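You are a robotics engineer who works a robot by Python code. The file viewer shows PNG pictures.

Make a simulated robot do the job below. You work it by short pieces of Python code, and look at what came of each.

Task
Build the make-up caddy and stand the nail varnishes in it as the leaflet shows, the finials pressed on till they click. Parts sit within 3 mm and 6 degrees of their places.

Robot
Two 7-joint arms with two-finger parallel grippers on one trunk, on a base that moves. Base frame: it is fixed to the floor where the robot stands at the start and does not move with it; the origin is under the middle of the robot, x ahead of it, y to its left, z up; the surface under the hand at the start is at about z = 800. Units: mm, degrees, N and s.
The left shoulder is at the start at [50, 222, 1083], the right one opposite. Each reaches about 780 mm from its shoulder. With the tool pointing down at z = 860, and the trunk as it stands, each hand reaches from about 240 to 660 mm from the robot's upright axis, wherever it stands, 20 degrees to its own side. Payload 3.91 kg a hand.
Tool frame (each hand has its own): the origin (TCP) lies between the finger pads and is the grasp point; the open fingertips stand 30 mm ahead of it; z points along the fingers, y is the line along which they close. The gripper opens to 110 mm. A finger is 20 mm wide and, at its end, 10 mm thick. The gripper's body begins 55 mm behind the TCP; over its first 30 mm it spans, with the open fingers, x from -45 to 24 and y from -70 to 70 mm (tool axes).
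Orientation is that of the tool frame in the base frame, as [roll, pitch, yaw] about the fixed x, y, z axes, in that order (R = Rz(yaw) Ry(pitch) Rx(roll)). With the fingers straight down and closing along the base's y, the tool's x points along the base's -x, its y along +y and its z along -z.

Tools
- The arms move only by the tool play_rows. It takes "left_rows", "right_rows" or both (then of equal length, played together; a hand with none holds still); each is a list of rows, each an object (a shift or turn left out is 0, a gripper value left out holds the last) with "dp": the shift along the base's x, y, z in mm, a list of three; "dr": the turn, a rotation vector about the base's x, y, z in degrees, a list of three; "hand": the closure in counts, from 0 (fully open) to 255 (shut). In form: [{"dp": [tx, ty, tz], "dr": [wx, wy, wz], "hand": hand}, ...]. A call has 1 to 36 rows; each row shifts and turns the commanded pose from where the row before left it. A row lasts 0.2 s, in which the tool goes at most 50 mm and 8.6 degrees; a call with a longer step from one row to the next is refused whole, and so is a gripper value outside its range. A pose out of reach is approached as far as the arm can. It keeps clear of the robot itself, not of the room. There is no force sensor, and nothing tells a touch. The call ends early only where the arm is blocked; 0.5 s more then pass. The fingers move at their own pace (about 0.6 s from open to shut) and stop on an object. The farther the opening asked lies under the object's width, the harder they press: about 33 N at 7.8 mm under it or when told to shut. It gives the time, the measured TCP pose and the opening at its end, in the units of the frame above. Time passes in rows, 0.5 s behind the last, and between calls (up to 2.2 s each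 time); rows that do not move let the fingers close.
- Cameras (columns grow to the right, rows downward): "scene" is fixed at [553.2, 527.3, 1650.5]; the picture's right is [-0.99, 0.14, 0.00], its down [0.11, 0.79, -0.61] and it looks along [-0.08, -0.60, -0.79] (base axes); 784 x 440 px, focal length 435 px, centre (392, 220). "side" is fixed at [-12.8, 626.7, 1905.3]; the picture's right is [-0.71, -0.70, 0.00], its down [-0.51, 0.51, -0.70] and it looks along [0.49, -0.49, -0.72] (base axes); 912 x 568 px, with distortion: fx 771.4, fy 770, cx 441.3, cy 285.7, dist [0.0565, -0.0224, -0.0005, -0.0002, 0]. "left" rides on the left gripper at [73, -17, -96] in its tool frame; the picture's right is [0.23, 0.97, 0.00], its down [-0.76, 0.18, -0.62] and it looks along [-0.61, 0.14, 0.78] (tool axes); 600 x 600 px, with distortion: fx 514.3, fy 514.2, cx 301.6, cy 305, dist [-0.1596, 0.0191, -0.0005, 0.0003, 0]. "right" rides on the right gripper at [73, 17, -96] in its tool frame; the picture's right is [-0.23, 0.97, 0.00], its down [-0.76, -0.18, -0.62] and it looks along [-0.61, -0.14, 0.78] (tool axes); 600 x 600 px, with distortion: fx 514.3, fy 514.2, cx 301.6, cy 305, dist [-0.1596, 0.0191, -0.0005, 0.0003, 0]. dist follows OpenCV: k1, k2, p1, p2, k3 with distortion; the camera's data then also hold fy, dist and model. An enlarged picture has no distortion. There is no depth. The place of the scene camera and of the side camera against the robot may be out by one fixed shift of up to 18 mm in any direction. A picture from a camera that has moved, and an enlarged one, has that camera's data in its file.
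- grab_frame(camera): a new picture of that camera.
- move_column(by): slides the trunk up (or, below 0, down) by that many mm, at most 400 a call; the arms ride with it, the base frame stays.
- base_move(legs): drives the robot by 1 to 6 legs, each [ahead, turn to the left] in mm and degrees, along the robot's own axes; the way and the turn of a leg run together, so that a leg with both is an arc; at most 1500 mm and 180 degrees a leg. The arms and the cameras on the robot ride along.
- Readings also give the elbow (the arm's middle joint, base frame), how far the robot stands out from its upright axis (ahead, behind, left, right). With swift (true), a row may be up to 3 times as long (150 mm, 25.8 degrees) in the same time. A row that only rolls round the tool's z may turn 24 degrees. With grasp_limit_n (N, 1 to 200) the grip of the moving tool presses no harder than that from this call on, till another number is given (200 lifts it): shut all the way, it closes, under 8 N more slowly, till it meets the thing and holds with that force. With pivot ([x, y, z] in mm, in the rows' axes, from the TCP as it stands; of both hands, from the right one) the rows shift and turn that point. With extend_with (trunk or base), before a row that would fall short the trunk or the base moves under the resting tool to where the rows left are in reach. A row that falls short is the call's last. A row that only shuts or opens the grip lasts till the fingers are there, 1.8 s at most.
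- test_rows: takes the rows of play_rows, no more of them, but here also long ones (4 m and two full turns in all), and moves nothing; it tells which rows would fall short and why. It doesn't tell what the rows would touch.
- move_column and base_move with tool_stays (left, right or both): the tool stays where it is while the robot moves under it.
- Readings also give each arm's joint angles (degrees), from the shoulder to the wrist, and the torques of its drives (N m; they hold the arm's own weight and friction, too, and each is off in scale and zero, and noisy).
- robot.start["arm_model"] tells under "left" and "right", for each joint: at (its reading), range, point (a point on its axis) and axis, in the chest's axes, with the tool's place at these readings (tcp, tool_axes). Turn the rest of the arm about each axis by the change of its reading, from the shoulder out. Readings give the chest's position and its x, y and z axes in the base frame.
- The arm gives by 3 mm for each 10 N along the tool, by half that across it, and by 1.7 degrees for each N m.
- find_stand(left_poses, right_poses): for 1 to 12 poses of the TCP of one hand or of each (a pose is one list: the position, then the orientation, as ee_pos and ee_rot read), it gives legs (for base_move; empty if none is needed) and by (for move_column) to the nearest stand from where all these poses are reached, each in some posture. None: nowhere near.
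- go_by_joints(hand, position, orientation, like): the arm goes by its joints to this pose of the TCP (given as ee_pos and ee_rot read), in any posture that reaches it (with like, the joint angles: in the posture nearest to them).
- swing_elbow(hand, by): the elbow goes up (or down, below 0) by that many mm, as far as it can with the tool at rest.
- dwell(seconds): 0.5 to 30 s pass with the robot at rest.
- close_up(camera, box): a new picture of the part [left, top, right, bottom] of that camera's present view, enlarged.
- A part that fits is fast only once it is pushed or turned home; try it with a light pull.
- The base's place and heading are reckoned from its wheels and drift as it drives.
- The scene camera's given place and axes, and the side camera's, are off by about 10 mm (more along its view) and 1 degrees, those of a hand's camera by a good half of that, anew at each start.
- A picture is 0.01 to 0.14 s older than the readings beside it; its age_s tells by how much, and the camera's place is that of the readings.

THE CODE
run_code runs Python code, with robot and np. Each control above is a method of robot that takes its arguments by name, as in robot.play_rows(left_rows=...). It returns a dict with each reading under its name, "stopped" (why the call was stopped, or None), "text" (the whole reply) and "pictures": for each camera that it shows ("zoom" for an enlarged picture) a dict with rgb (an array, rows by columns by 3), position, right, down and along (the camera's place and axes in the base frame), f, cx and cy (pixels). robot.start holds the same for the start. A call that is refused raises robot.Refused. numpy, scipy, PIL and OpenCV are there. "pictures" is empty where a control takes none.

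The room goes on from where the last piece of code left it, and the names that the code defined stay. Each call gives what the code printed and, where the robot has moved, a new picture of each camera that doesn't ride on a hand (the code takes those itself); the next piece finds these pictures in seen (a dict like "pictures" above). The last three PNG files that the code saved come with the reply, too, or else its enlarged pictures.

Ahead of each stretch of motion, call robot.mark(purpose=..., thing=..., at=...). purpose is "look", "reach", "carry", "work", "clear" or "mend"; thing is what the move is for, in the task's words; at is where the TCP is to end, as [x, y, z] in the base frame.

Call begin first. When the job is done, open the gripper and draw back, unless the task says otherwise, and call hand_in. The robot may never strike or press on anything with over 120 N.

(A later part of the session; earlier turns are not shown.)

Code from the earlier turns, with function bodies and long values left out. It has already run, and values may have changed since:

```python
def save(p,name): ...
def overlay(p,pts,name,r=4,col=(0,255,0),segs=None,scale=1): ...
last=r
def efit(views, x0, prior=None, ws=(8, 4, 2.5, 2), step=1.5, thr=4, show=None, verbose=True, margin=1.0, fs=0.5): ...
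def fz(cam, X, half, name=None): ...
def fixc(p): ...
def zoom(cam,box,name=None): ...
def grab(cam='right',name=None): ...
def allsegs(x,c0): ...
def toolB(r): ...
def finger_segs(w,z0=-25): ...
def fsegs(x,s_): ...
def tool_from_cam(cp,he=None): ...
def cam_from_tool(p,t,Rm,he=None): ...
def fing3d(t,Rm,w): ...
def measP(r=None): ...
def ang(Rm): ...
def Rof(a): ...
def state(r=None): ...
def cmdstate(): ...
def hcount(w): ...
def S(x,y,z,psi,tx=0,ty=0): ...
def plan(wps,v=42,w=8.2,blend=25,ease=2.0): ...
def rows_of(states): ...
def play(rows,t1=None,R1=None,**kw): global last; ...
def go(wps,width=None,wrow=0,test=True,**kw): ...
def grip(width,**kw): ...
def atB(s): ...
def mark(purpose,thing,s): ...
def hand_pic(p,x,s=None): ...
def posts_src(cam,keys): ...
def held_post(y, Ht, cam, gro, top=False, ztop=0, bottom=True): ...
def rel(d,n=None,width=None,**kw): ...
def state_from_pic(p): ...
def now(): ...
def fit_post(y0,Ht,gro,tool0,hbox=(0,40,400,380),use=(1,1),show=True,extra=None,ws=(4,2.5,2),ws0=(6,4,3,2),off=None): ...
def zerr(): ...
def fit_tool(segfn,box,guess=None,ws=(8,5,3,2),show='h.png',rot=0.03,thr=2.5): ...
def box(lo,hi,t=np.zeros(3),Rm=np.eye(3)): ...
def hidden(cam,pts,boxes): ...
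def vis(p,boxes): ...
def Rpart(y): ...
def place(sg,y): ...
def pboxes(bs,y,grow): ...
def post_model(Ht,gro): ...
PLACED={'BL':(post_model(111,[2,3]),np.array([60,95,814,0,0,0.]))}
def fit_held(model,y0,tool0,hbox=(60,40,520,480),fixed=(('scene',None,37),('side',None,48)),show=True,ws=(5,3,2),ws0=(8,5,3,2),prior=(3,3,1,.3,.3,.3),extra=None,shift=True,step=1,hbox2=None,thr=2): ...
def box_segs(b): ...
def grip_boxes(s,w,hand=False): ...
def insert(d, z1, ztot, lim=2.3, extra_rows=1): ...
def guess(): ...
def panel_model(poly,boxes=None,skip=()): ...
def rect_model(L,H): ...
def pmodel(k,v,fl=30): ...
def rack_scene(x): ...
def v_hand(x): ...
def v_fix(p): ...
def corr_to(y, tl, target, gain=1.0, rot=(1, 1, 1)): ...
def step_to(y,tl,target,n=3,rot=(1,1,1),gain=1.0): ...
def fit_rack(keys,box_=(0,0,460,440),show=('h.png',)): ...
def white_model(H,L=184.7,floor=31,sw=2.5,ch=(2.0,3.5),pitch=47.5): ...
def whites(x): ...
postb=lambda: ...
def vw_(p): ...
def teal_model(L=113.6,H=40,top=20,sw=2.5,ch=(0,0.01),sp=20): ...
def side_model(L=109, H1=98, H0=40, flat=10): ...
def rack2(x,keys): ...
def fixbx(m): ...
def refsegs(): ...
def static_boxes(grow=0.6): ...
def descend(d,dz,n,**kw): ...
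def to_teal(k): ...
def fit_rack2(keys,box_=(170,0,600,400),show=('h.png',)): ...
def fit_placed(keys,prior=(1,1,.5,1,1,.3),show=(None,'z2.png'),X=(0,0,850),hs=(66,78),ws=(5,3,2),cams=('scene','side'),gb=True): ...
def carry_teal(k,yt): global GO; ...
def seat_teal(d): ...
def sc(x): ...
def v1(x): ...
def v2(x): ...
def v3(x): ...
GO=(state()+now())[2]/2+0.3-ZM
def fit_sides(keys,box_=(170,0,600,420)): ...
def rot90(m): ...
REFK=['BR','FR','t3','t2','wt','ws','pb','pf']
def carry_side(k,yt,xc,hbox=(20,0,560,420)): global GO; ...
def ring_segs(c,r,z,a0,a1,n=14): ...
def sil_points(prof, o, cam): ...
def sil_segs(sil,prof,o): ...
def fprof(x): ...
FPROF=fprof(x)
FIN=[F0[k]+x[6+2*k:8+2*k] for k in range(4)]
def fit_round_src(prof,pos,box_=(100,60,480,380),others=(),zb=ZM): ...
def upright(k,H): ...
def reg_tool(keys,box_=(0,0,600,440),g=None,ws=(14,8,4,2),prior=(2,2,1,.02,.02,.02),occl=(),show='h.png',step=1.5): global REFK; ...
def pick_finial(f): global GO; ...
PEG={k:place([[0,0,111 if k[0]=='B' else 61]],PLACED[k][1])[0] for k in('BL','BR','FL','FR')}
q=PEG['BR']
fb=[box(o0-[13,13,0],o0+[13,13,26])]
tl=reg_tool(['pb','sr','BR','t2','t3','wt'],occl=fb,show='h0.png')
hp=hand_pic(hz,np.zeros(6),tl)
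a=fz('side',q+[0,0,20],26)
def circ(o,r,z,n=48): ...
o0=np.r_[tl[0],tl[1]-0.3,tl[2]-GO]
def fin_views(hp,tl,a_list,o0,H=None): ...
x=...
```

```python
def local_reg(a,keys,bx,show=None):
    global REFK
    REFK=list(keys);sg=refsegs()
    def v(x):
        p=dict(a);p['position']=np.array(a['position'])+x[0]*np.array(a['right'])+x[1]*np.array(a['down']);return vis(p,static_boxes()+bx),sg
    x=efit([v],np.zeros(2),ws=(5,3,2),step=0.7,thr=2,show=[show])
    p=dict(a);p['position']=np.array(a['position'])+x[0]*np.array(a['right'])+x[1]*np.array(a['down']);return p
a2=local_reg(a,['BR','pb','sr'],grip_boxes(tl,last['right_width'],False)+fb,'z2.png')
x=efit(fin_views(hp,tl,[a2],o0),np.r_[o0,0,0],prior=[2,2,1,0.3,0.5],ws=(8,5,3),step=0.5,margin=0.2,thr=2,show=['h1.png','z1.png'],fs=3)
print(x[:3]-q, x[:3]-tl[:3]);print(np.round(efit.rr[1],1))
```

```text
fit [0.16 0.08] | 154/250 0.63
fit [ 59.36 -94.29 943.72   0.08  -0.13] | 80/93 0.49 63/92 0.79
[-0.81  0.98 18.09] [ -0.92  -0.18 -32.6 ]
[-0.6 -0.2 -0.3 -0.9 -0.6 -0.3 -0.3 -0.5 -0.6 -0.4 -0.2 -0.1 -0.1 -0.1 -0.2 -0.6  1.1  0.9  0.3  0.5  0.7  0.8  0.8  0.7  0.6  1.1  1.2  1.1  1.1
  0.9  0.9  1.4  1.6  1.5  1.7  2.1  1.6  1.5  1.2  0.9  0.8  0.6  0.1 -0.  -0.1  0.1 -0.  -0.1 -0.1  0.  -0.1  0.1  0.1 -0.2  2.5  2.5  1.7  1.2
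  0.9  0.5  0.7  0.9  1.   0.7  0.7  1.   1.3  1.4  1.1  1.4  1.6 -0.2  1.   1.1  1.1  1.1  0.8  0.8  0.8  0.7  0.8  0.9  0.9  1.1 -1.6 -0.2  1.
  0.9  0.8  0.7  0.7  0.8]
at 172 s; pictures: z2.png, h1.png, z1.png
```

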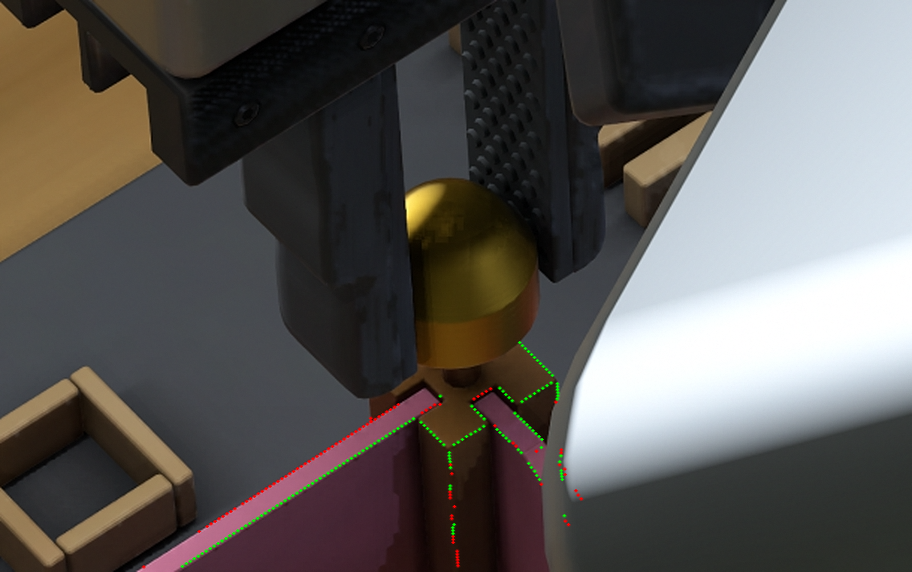

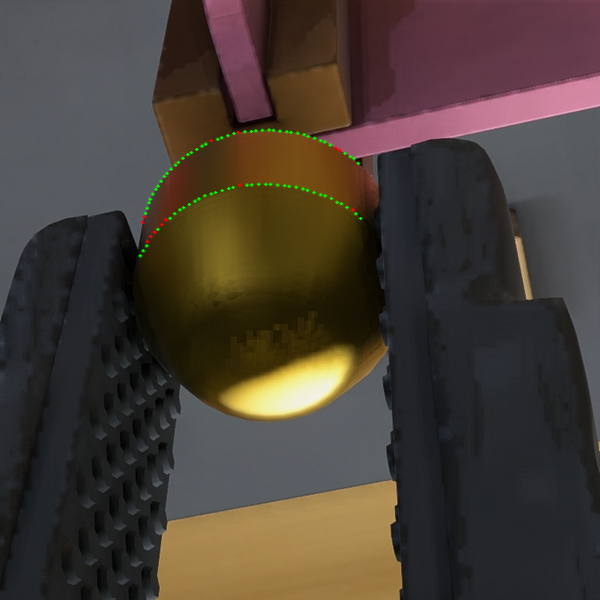

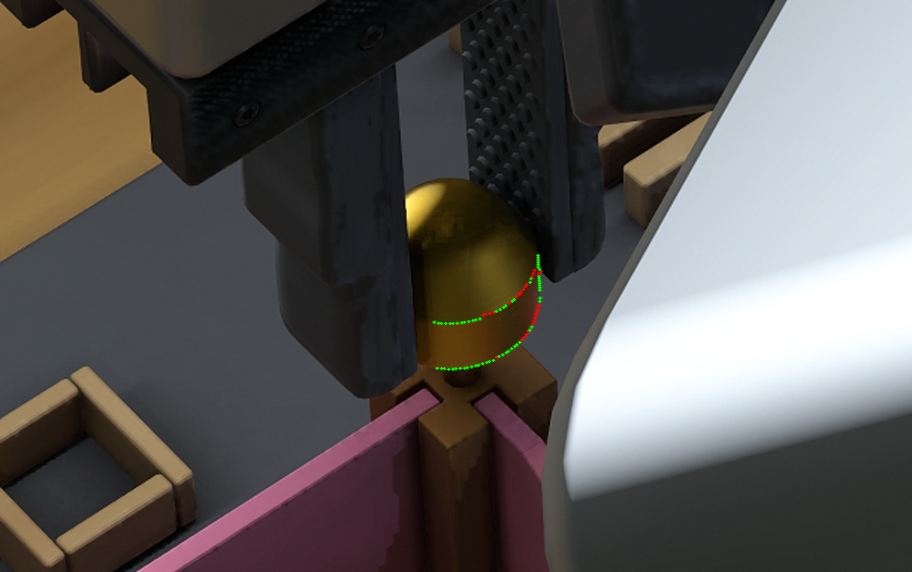

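```python
def meas_fin(key,keys,cams=('side',),go_=None,lk=None):
    q=PEG[key];g=guess();go_=GO if go_ is None else go_
    o0=np.r_[g[0]-0.7,g[1]-0.3,g[2]-go_];fb=[box(o0-[14,14,1],o0+[14,14,26])]
    tl=reg_tool(keys,occl=fb,show='h0.png')
    hz=zoom('right',(190,160,390,360));hp=hand_pic(hz,np.zeros(6),tl);o0=np.r_[tl[0]-0.3,tl[1]-0.25,tl[2]-go_]
    al=[]
    for c in cams:
        a=fz(c,q+[0,0,12],26 if c=='side' else 18)
        al.append(local_reg(a,lk or keys,grip_boxes(tl,last['right_width'],False)+fb))
    x=efit(fin_views(hp,tl,al,o0),np.r_[o0,0.08,-0.13],prior=[2,2,1,0.1,0.2],ws=(10,6,3),step=0.5,margin=0.2,thr=2,show=['h1.png','z1.png','z2.png'],fs=2)
    print('finial-peg',x[:3]-q,'finial-tool',x[:3]-tl[:3]);return x[:3]-q,tl
descend([0.4,-0.6],7,3)
e,tl=meas_fin('BR',['pb','sr','BR','t2','t3','wt'],go_=33.2,lk=['BR','pb','sr'])
```

```text
t 173.3 rows 3 meas [ 60.77 -96.73 968.78  -0.     0.1    0.01] err [ 2.19 -1.56  0.91 -0.    0.1   0.01] w 23.3 stopped None
   q [102.1, 53.5, -92.0, 104.8, -81.0, 95.7, -107.1] tau [10.37, -2.34, 6.94, -2.46, -0.15, -0.06, 0.29] elbow z 1126.6 chest [96.8, 226.3, 1084.9]
fit [-0.98 -0.56  0.09 -0.01  0.12 -0.04] | 796/860 0.26
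tool [ 60.79 -96.02 967.96  -0.01   0.12  -0.04] tool-cmd [ 2.22 -0.85  0.08 -0.01  0.12 -0.04]
fit [-0.06 -0.14] | 162/204 0.25
fit [ 59.49 -96.07 935.99  -0.    -0.18] | 75/93 0.54 38/94 1.26
finial-peg [-0.68 -0.8  10.36] finial-tool [ -1.3   -0.05 -31.97]
at 173 s; pictures: scene, side, h0.png, h1.png, z1.png
```

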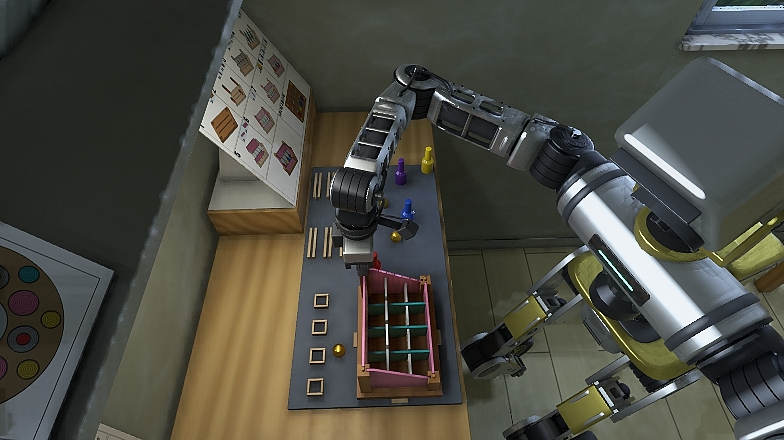

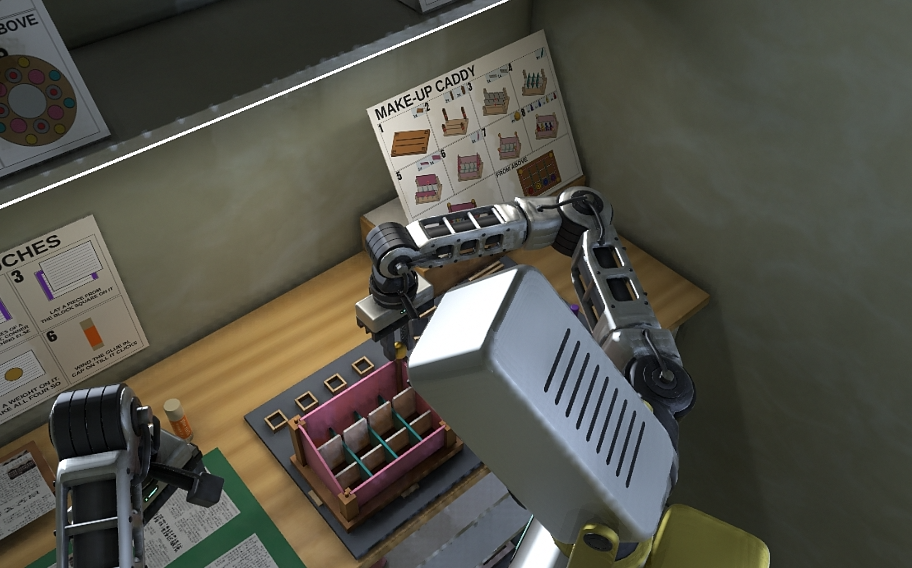

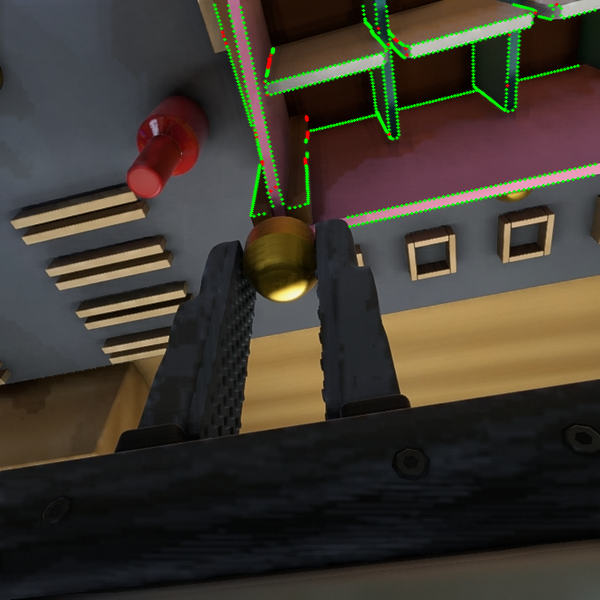

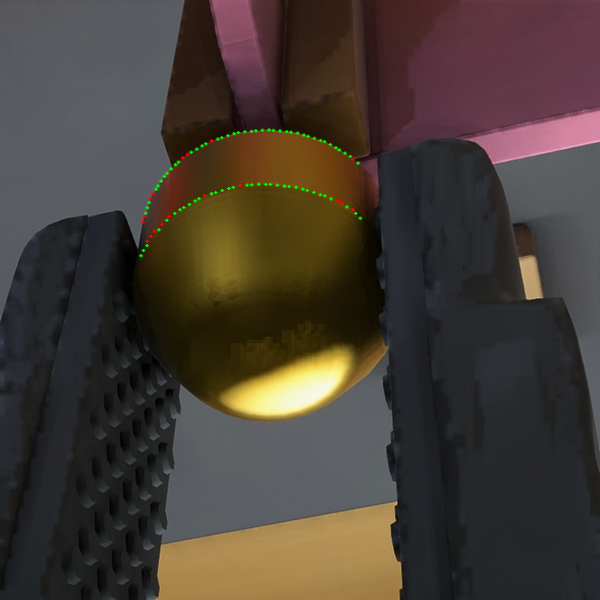

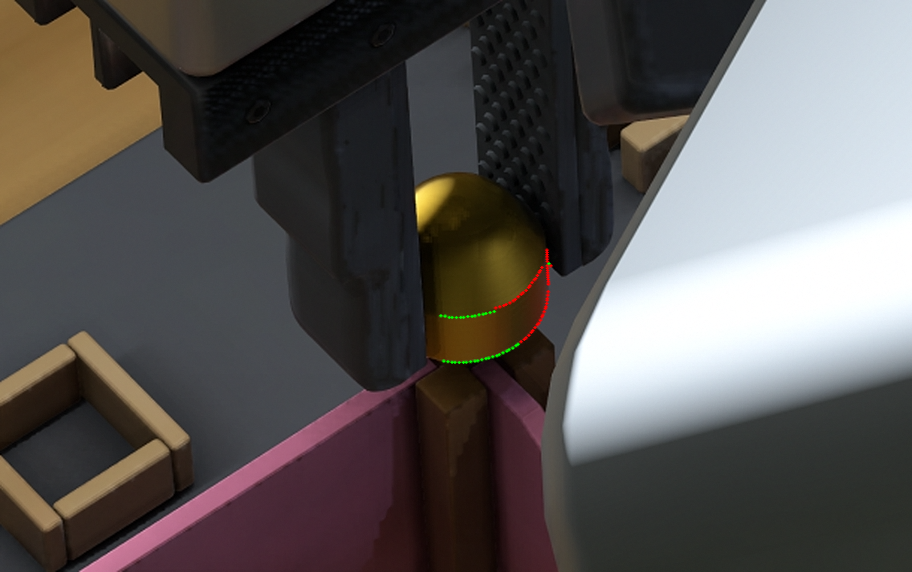

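```python
mark('work','finial',np.r_[PEG['BR'][:2],925.6+32.5])
e0=zerr();c0=cmdstate()
descend([0.2,0.25],7,4)
print('held',zerr()-e0)
e,tl=meas_fin('BR',['pb','sr','BR','t2','t3','wt'],go_=32.5,lk=['BR','pb','sr'])
```

```text
t 174.3 rows 4 meas [ 61.29 -95.97 961.08  -0.     0.1    0.01] err [ 2.52 -1.05  0.21 -0.    0.1   0.01] w 23.3 stopped None
   q [101.3, 53.5, -92.3, 104.8, -81.7, 94.9, -107.2] tau [10.16, -2.62, 6.9, -2.5, -0.11, -0.06, 0.16] elbow z 1122.2 chest [96.8, 226.3, 1084.9]
held 0.048758503855651725
fit [-0.83 -1.29 -0.54  0.01  0.05 -0.02] | 751/818 0.26
tool [ 61.85 -95.51 960.37   0.01   0.05  -0.02] tool-cmd [ 3.07 -0.59 -0.51  0.01  0.05 -0.02]
fit [0.04 0.14] | 132/167 0.21
fit [ 60.41 -95.51 928.71  -0.01  -0.21] | 78/93 0.45 51/93 0.96
finial-peg [ 0.23 -0.24  3.09] finial-tool [ -1.44  -0.   -31.66]
at 174 s; pictures: scene, side, h0.png, h1.png, z1.png
```

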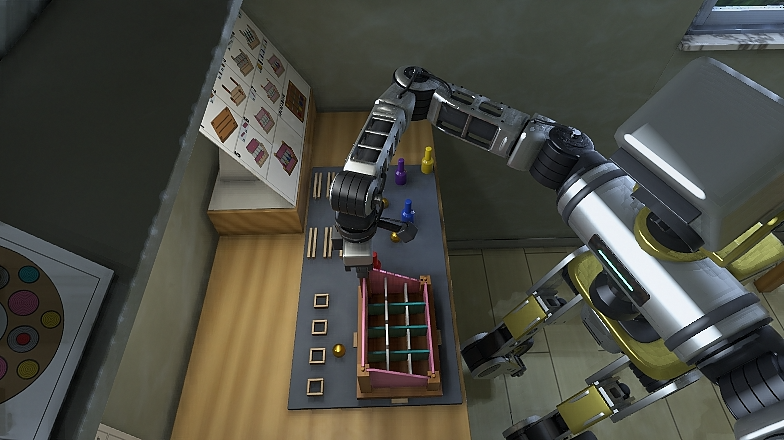

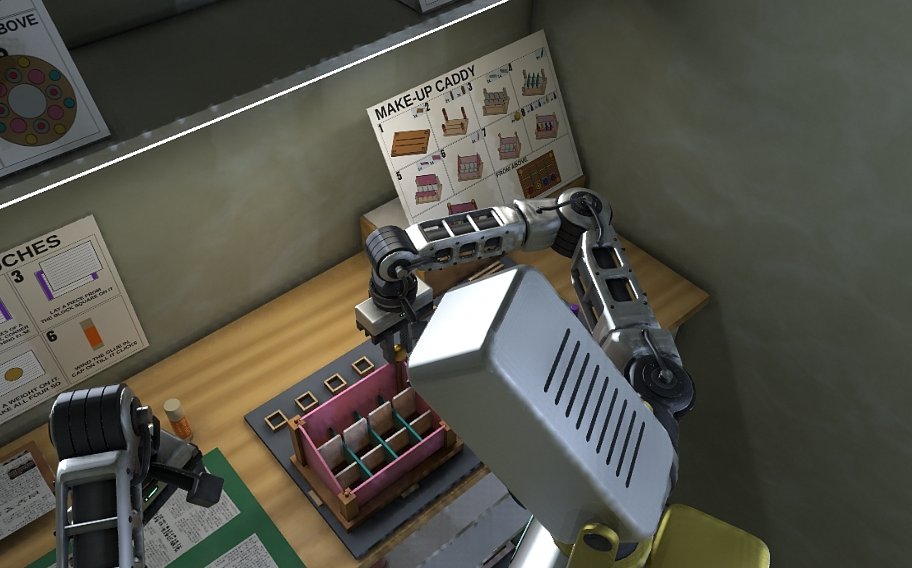

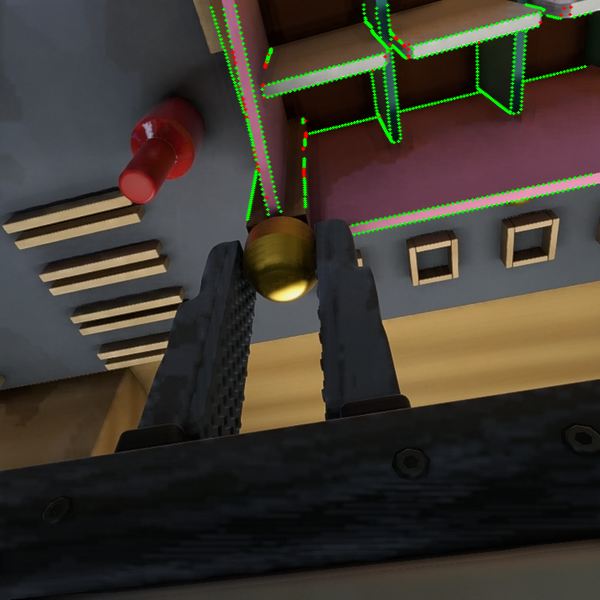

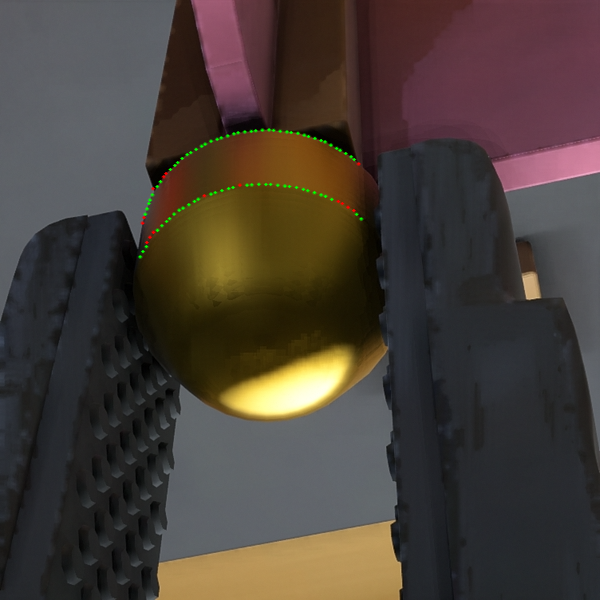

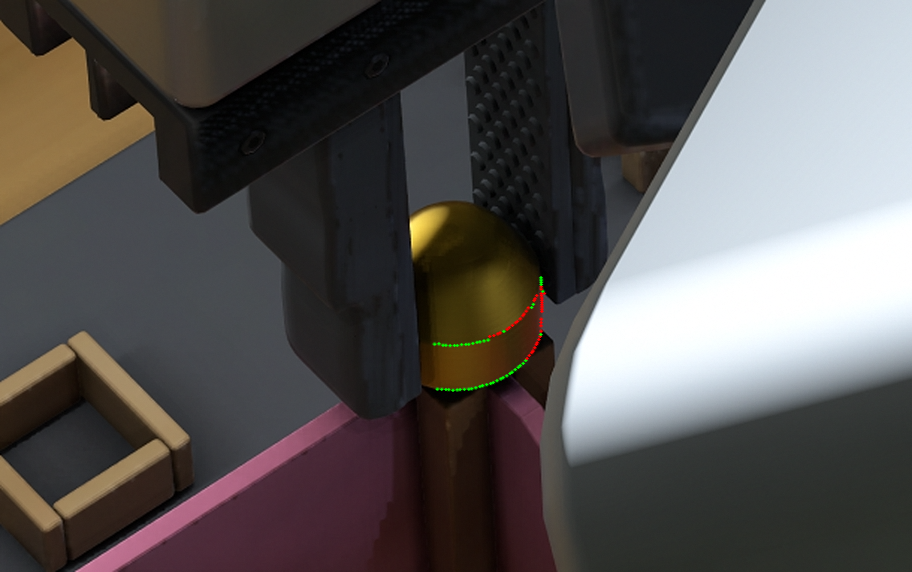

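```python
rel([0,0,-9],n=4)
print('held',zerr()-e0)
e,tl=meas_fin('BR',['pb','sr','BR','t2','t3','wt'],go_=32,lk=['BR','pb','sr'])
```

```text
t 175.3 rows 4 meas [ 60.8  -95.12 960.38   0.4   -0.    -0.09] err [ 2.02 -0.2   8.51  0.4  -0.   -0.09] w 23.3 stopped None
   q [100.9, 53.8, -92.2, 104.9, -81.9, 94.4, -107.3] tau [6.0, -2.19, 3.13, -1.94, -0.34, 0.11, 0.17] elbow z 1121.7 chest [96.1, 226.6, 1085.3]
held 8.07259078026948
fit [-0.32 -1.02 -0.61  0.37 -0.05 -0.01] | 768/824 0.27
tool [ 61.32 -95.4  959.33   0.37  -0.05  -0.01] tool-cmd [ 2.55 -0.47  7.45  0.37 -0.05 -0.01]
fit [0.06 0.03] | 130/178 0.29
fit [ 60.34 -95.4  926.91   0.05  -0.01] | 85/94 0.42 68/93 0.79
finial-peg [ 0.17 -0.13  1.28] finial-tool [ -0.98  -0.01 -32.42]
at 175 s; pictures: scene, side, h0.png, h1.png, z1.png
```

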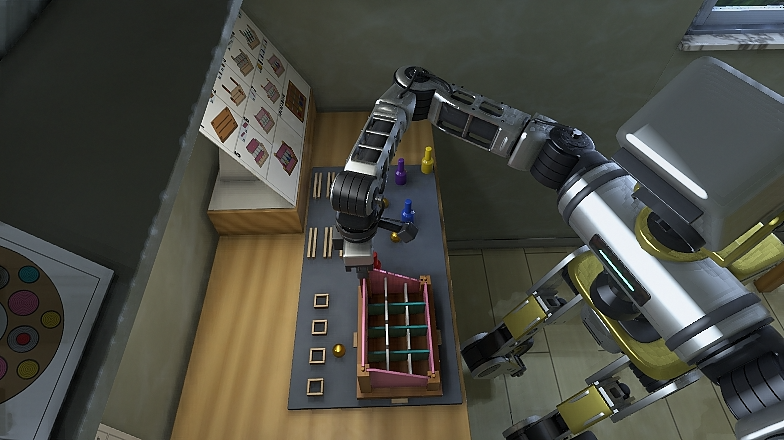

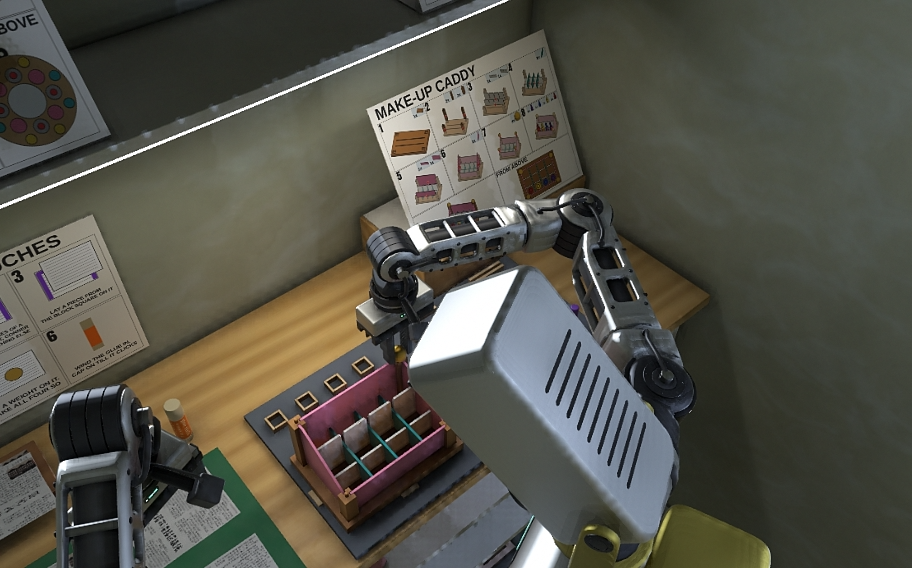

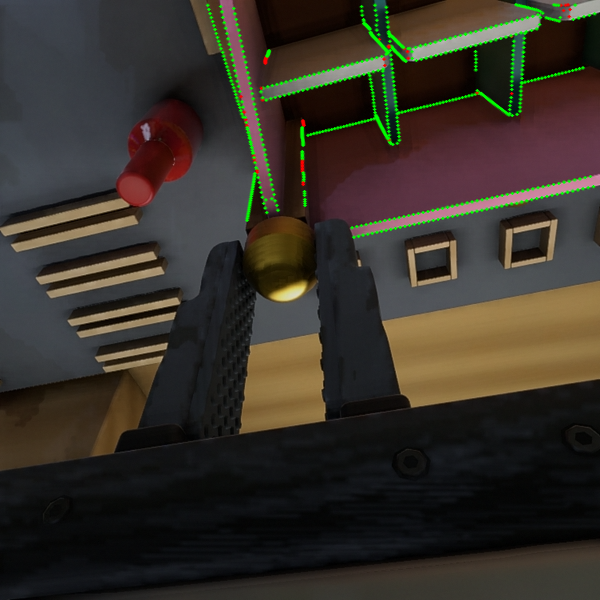

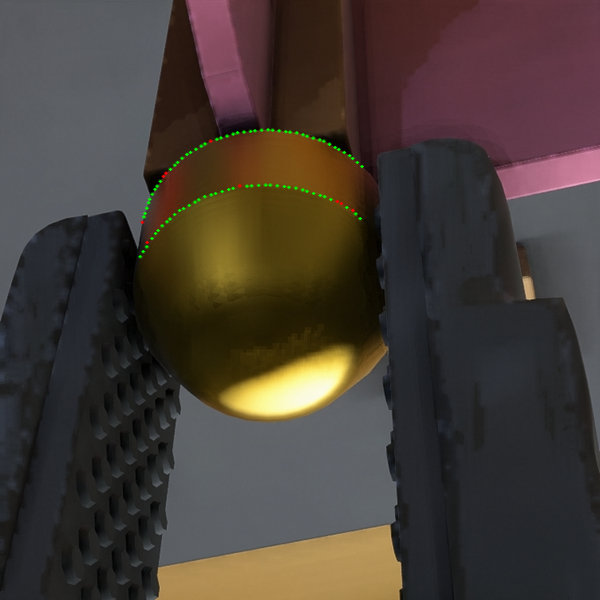

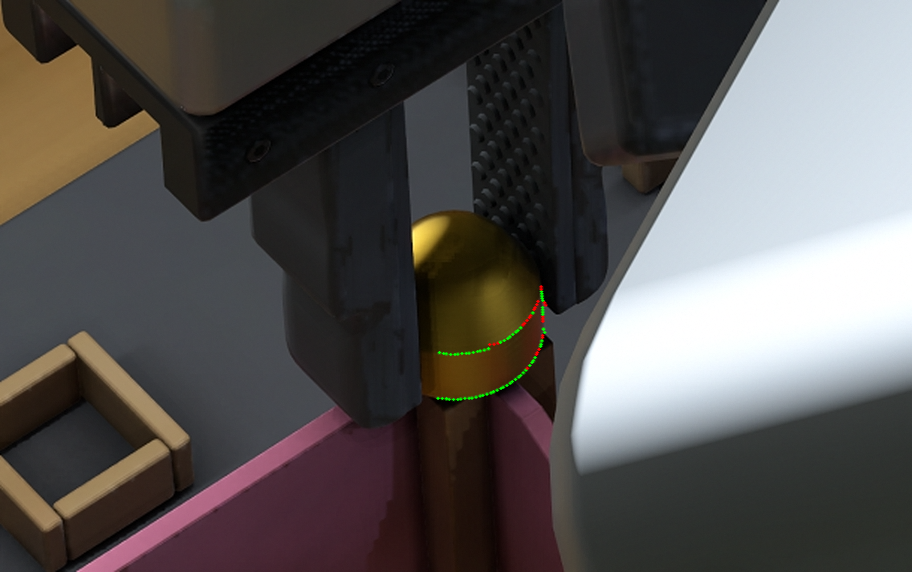

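```python
a=fz('side',q+[0,0,3],12);a=local_reg(a,['BR','pb','sr'],grip_boxes(tl,23.3,False)+[box(q-[13,13,0],q+[13,13,26])])
im=np.clip((a['rgb']/255.)**0.6*255,0,255).astype(np.uint8);b=dict(a);b['rgb']=im;save(b,'z0.png')
overlay(b,None,'z1.png',segs=list(circ(q,12.4,0))+list(circ(q,12.4,10.3))+list(place(PLACED['BR'][0]['sg'],PLACED['BR'][1])))
hz=zoom('right',(230,180,330,280));hp=hand_pic(hz,np.zeros(6),tl);b=dict(hp);b['rgb']=np.clip((hp['rgb']/255.)**0.6*255,0,255).astype(np.uint8)
overlay(b,None,'h1.png',segs=list(circ(q,12.4,0))+list(circ(q,12.4,10.3))+list(place(PLACED['BR'][0]['sg'],PLACED['BR'][1])))
print(PLACED['BR'][1], PLACED['BR'][0]['sg'].reshape(-1,3).max(0),PLACED['BR'][0]['sg'].reshape(-1,3).min(0))
```

```text
fit [0.1 0.1] | 118/142 0.20
[ 60.17 -95.27 814.63   0.     0.    -0.41] [  9.87   9.87 111.  ] [-9.87 -9.87  0.  ]
at 175 s; pictures: z0.png, z1.png, h1.png
```

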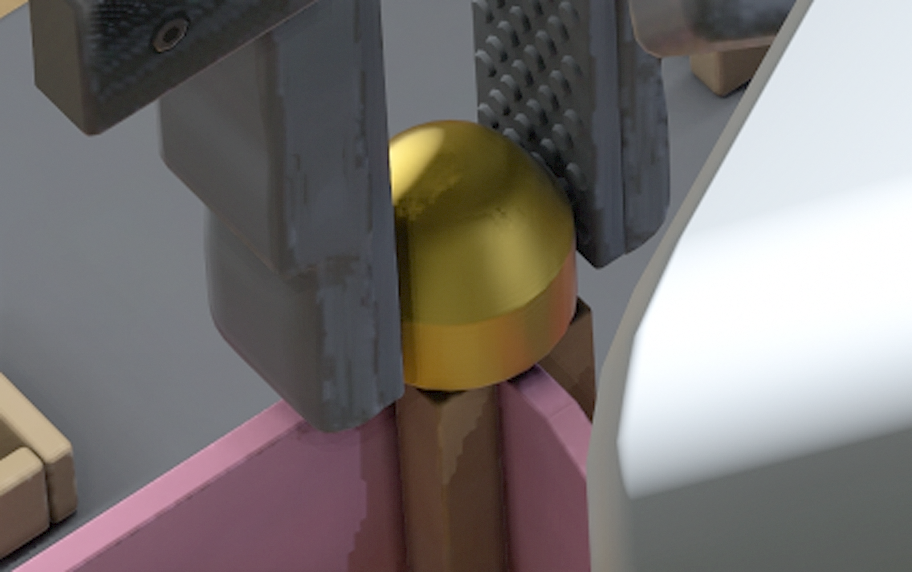

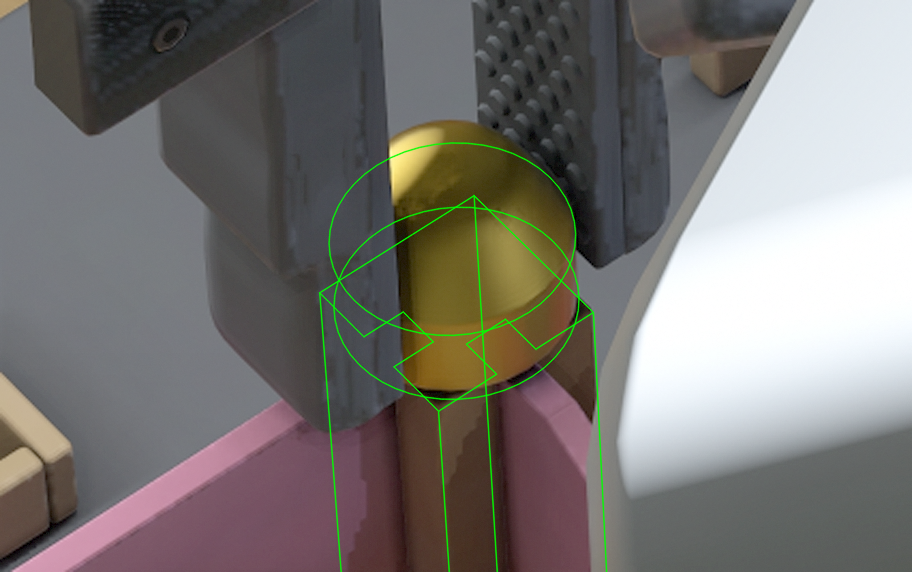

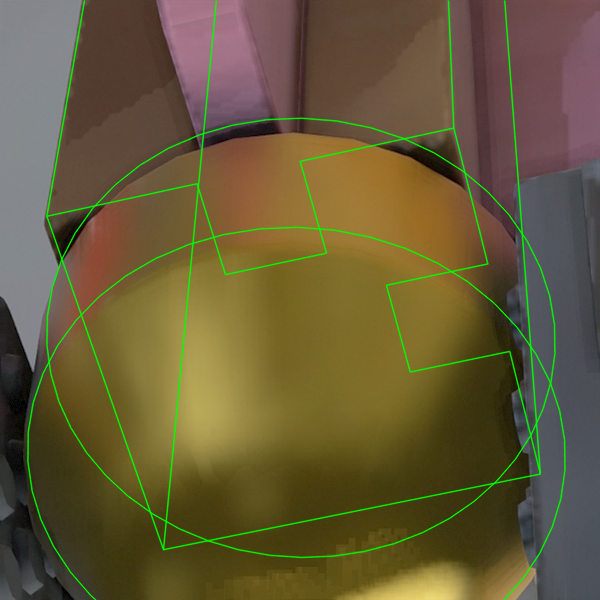

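```python
rel([0,0,-6.5],n=3)
print('held',zerr()-e0)
e,tl=meas_fin('BR',['pb','sr','BR','t2','t3','wt'],go_=32.4,lk=['BR','pb','sr'])
a=fz('side',q+[0,0,3],12);a=local_reg(a,['BR','pb','sr'],grip_boxes(tl,23.3,False)+[box(q-[13,13,0],q+[13,13,26])])
im=np.clip((a['rgb']/255.)**0.6*255,0,255).astype(np.uint8);b=dict(a);b['rgb']=im
overlay(b,None,'z0.png',segs=list(circ(q,12.4,0))+list(circ(q,12.4,10.3))+list(place(PLACED['BR'][0]['sg'],PLACED['BR'][1])))
```

```text
t 176.2 rows 3 meas [ 61.18 -94.98 959.08   0.4   -0.5   -0.09] err [ 2.41 -0.05 13.71  0.4  -0.5  -0.09] w 23.4 stopped None
   q [100.7, 53.7, -92.1, 105.1, -82.5, 94.2, -107.0] tau [0.75, -2.56, -0.4, -0.81, -0.14, -0.32, 0.21] elbow z 1118.9 chest [94.8, 225.2, 1087.9]
held 13.381880849206027
fit [-1.42 -0.84 -0.09  0.35 -0.6  -0.14] | 744/812 0.27
tool [ 61.25 -94.79 958.65   0.35  -0.6   -0.14] tool-cmd [ 2.48  0.13 13.28  0.35 -0.6  -0.14]
fit [0.45 0.42] | 142/194 0.51
fit [ 61.51 -95.24 925.15   0.31   0.19] | 61/77 0.40 70/76 0.54
finial-peg [ 1.33  0.03 -0.48] finial-tool [  0.25  -0.44 -33.51]
fit [0.39 0.11] | 111/137 0.16
at 176 s; pictures: scene, side, h1.png, z1.png, z0.png
```

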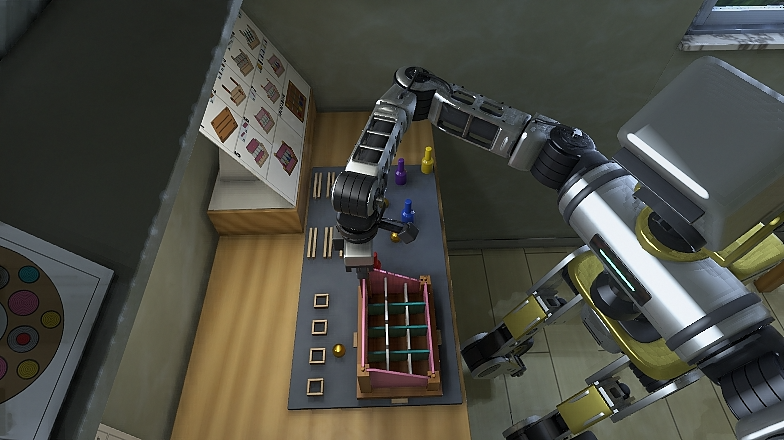

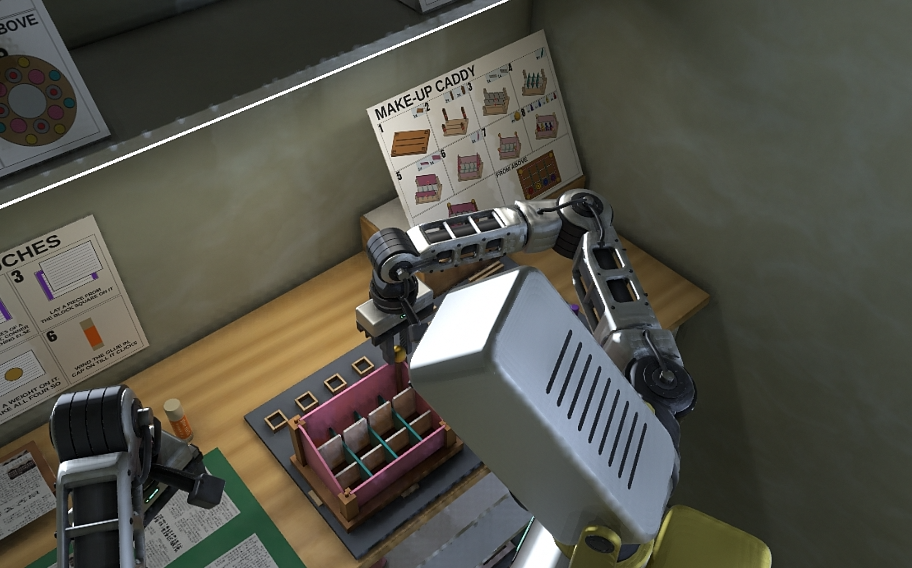

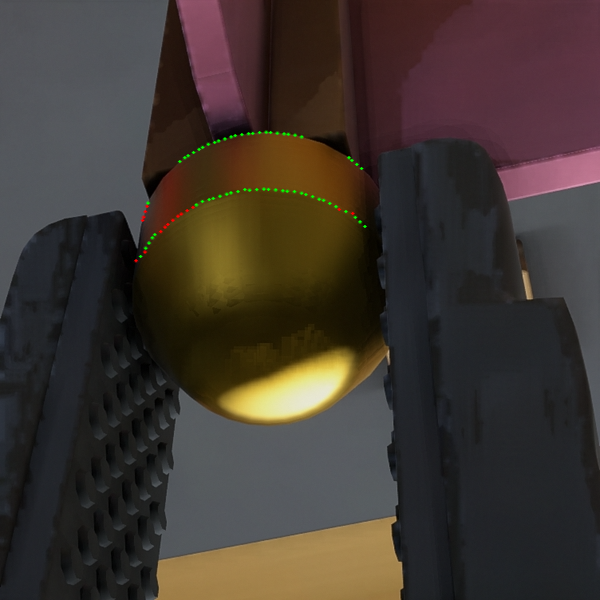

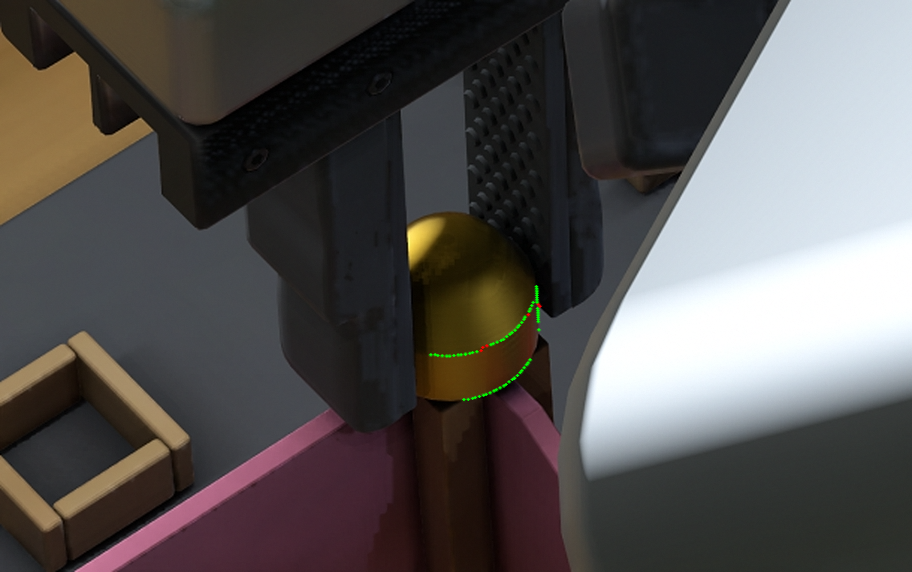

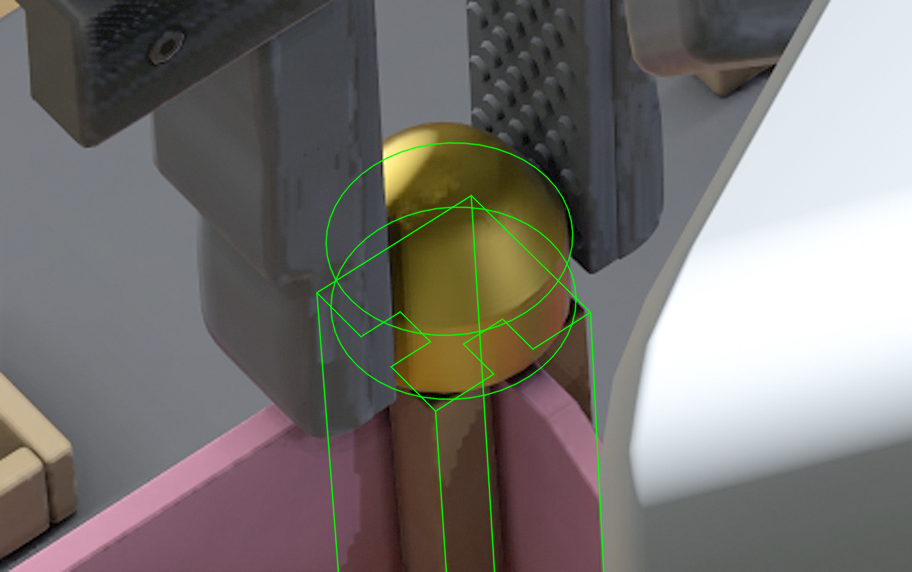

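```python
rel([0,0,17],n=4)
print('held',zerr()-e0)
def joint_pic(key,cam,name,lk,half=14):
    q=PEG[key];a=fz(cam,q+[0,0,3],half);a=local_reg(a,lk,grip_boxes(guess(),last['right_width'],False)+[box(q-[13,13,0],q+[13,13,29])])
    b=dict(a);b['rgb']=np.clip((a['rgb']/255.)**0.6*255,0,255).astype(np.uint8)
    overlay(b,None,name,segs=list(circ(q,12.4,0))+list(place(PLACED[key][0]['sg'],PLACED[key][1])));return b
b=joint_pic('BR','side','z0.png',['pb','t3','wt']);save(b,'z1.png')
hz=zoom('right',(190,160,390,360),'h1.png')
```

```text
t 177.3 rows 4 meas [ 61.74 -95.52 961.38   0.3   -0.    -0.09] err [ 2.97 -0.6  -0.99  0.3  -0.   -0.09] w 23.2 stopped None
   q [101.0, 53.7, -91.7, 105.1, -81.7, 94.9, -107.0] tau [10.61, -0.77, 7.3, -2.09, -0.03, 0.33, 0.14] elbow z 1121.5 chest [98.9, 226.3, 1086.1]
held -0.29335012108276715
fit [ 242.43 -154.7 ] | 0/0 -1.00
at 177 s; pictures: scene, side, z0.png, z1.png, h1.png
```

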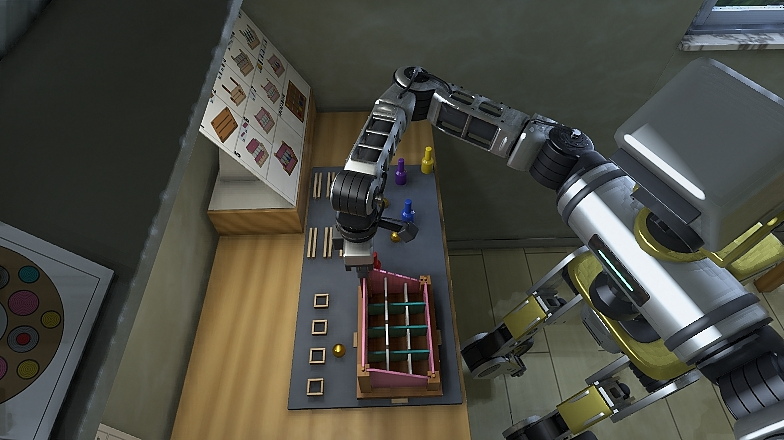

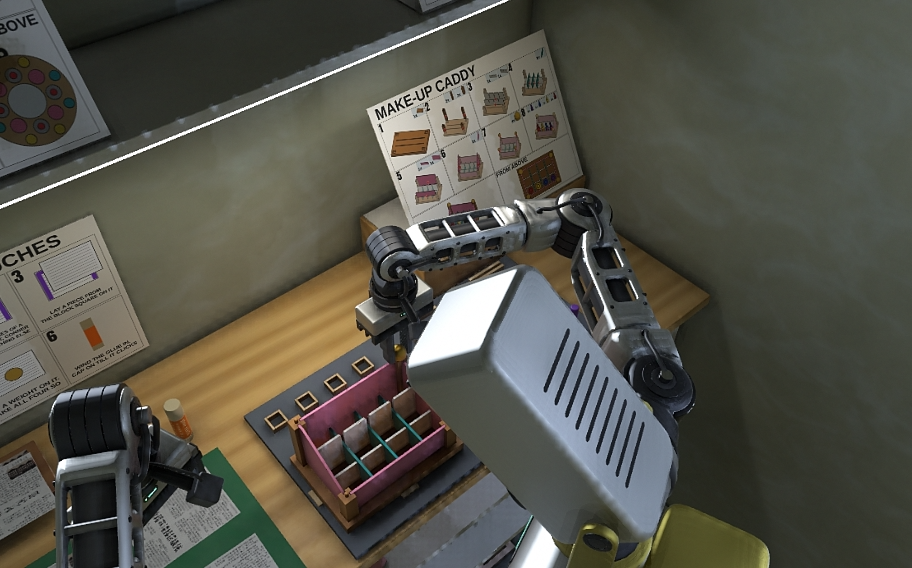

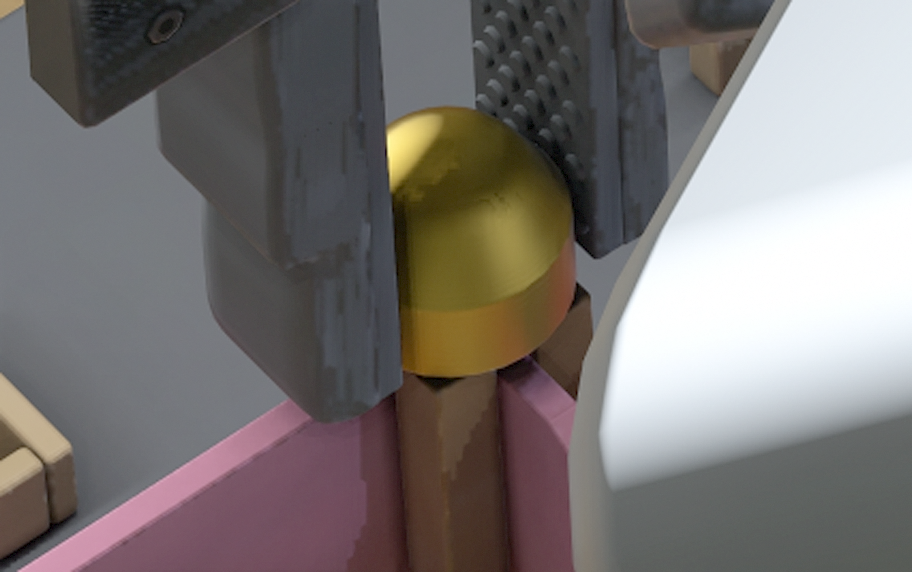

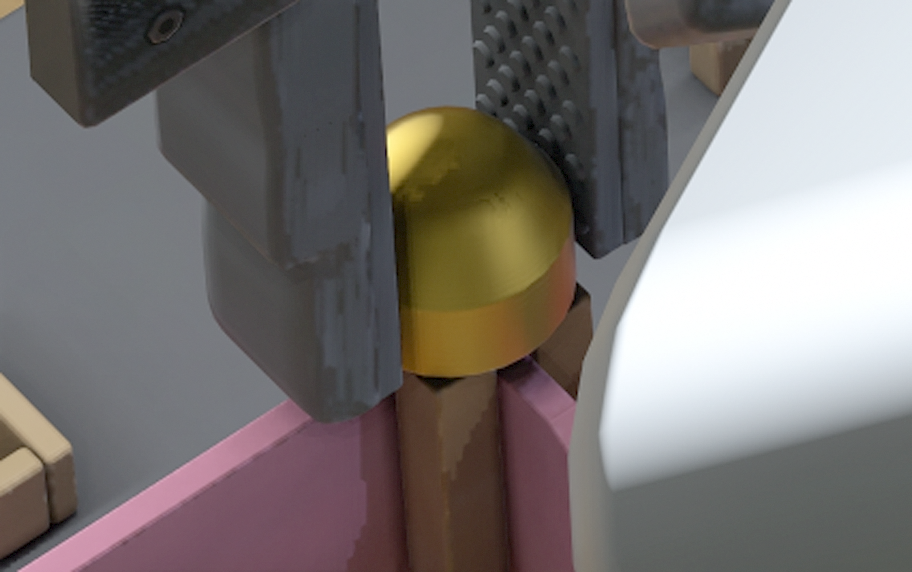

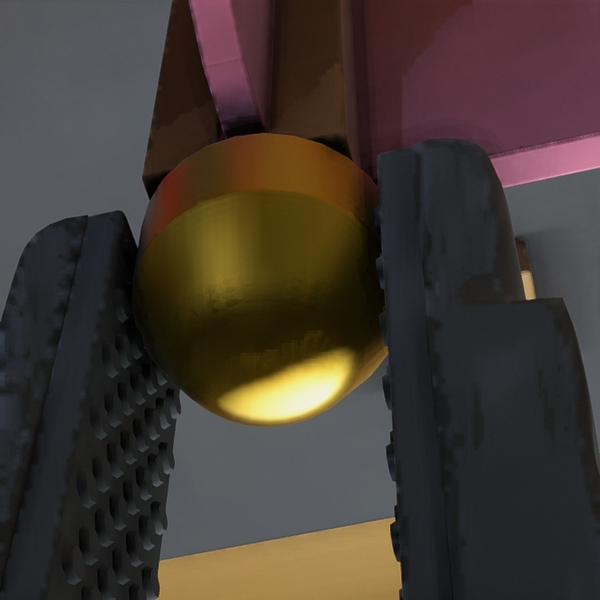

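```python
rel([0,0,-5.5],n=2)
print('held',zerr()-e0)
c=cmdstate();mark('clear','finial',np.r_[c[:2],990]);grip(38)
f=FIN[1];mark('reach','finial',np.r_[f,842.8])
go([S(c[0],c[1],992,0),S(f[0]-2,f[1]-25,992,0),S(f[0]-2,f[1]-0.5,930,0),S(f[0]-2,f[1]-0.5,872,0)],blend=18)
tl=reg_tool(['pb','t1','t2','t3','wt'])
a=fz('side',PEG['BR']+[0,0,3],30,'z1.png');a2=fz('scene',np.r_[f,825],26,'z2.png')
```

```text
t 178.0 rows 2 meas [ 61.82 -95.31 958.68   0.1    0.1    0.01] err [ 3.05 -0.39  1.81  0.1   0.1   0.01] w 23.2 stopped None
   q [100.6, 53.6, -91.9, 105.0, -82.1, 94.7, -107.0] tau [8.6, -2.59, 5.82, -2.11, -0.18, 0.17, 0.23] elbow z 1118.5 chest [98.5, 226.3, 1086.4]
held 2.0113256415959313
t 178.5 rows 1 meas [ 61.03 -95.39 957.18   0.1    0.1    0.01] err [ 2.25 -0.47  0.31  0.1   0.1   0.01] w 38.0 stopped None
   q [100.5, 53.8, -91.9, 105.3, -82.3, 94.5, -107.0] tau [10.46, -2.61, 6.67, -2.14, -0.07, -0.02, 0.24] elbow z 1120.6 chest [98.8, 226.2, 1086.2]
t 180.5 rows 8 meas [113.09  20.51 870.78   0.1    0.1    0.01] err [ 0.55 -0.72 -1.22  0.1   0.1   0.01] w 38.0 stopped None
   q [92.4, 29.2, -98.1, 78.3, -86.5, 83.7, -109.9] tau [13.47, -1.03, 7.03, -1.68, -0.2, -0.06, 0.25] elbow z 1088.9 chest [96.8, 225.2, 1082.1]
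fit [-0.65 -1.29  0.35  0.16  0.03  0.  ] | 222/233 0.14
tool [113.46  20.99 871.21   0.16   0.03   0.  ] tool-cmd [ 0.93 -0.24 -0.79  0.16  0.03  0.  ]
at 180 s; pictures: scene, side, h.png, z1.png, z2.png
```

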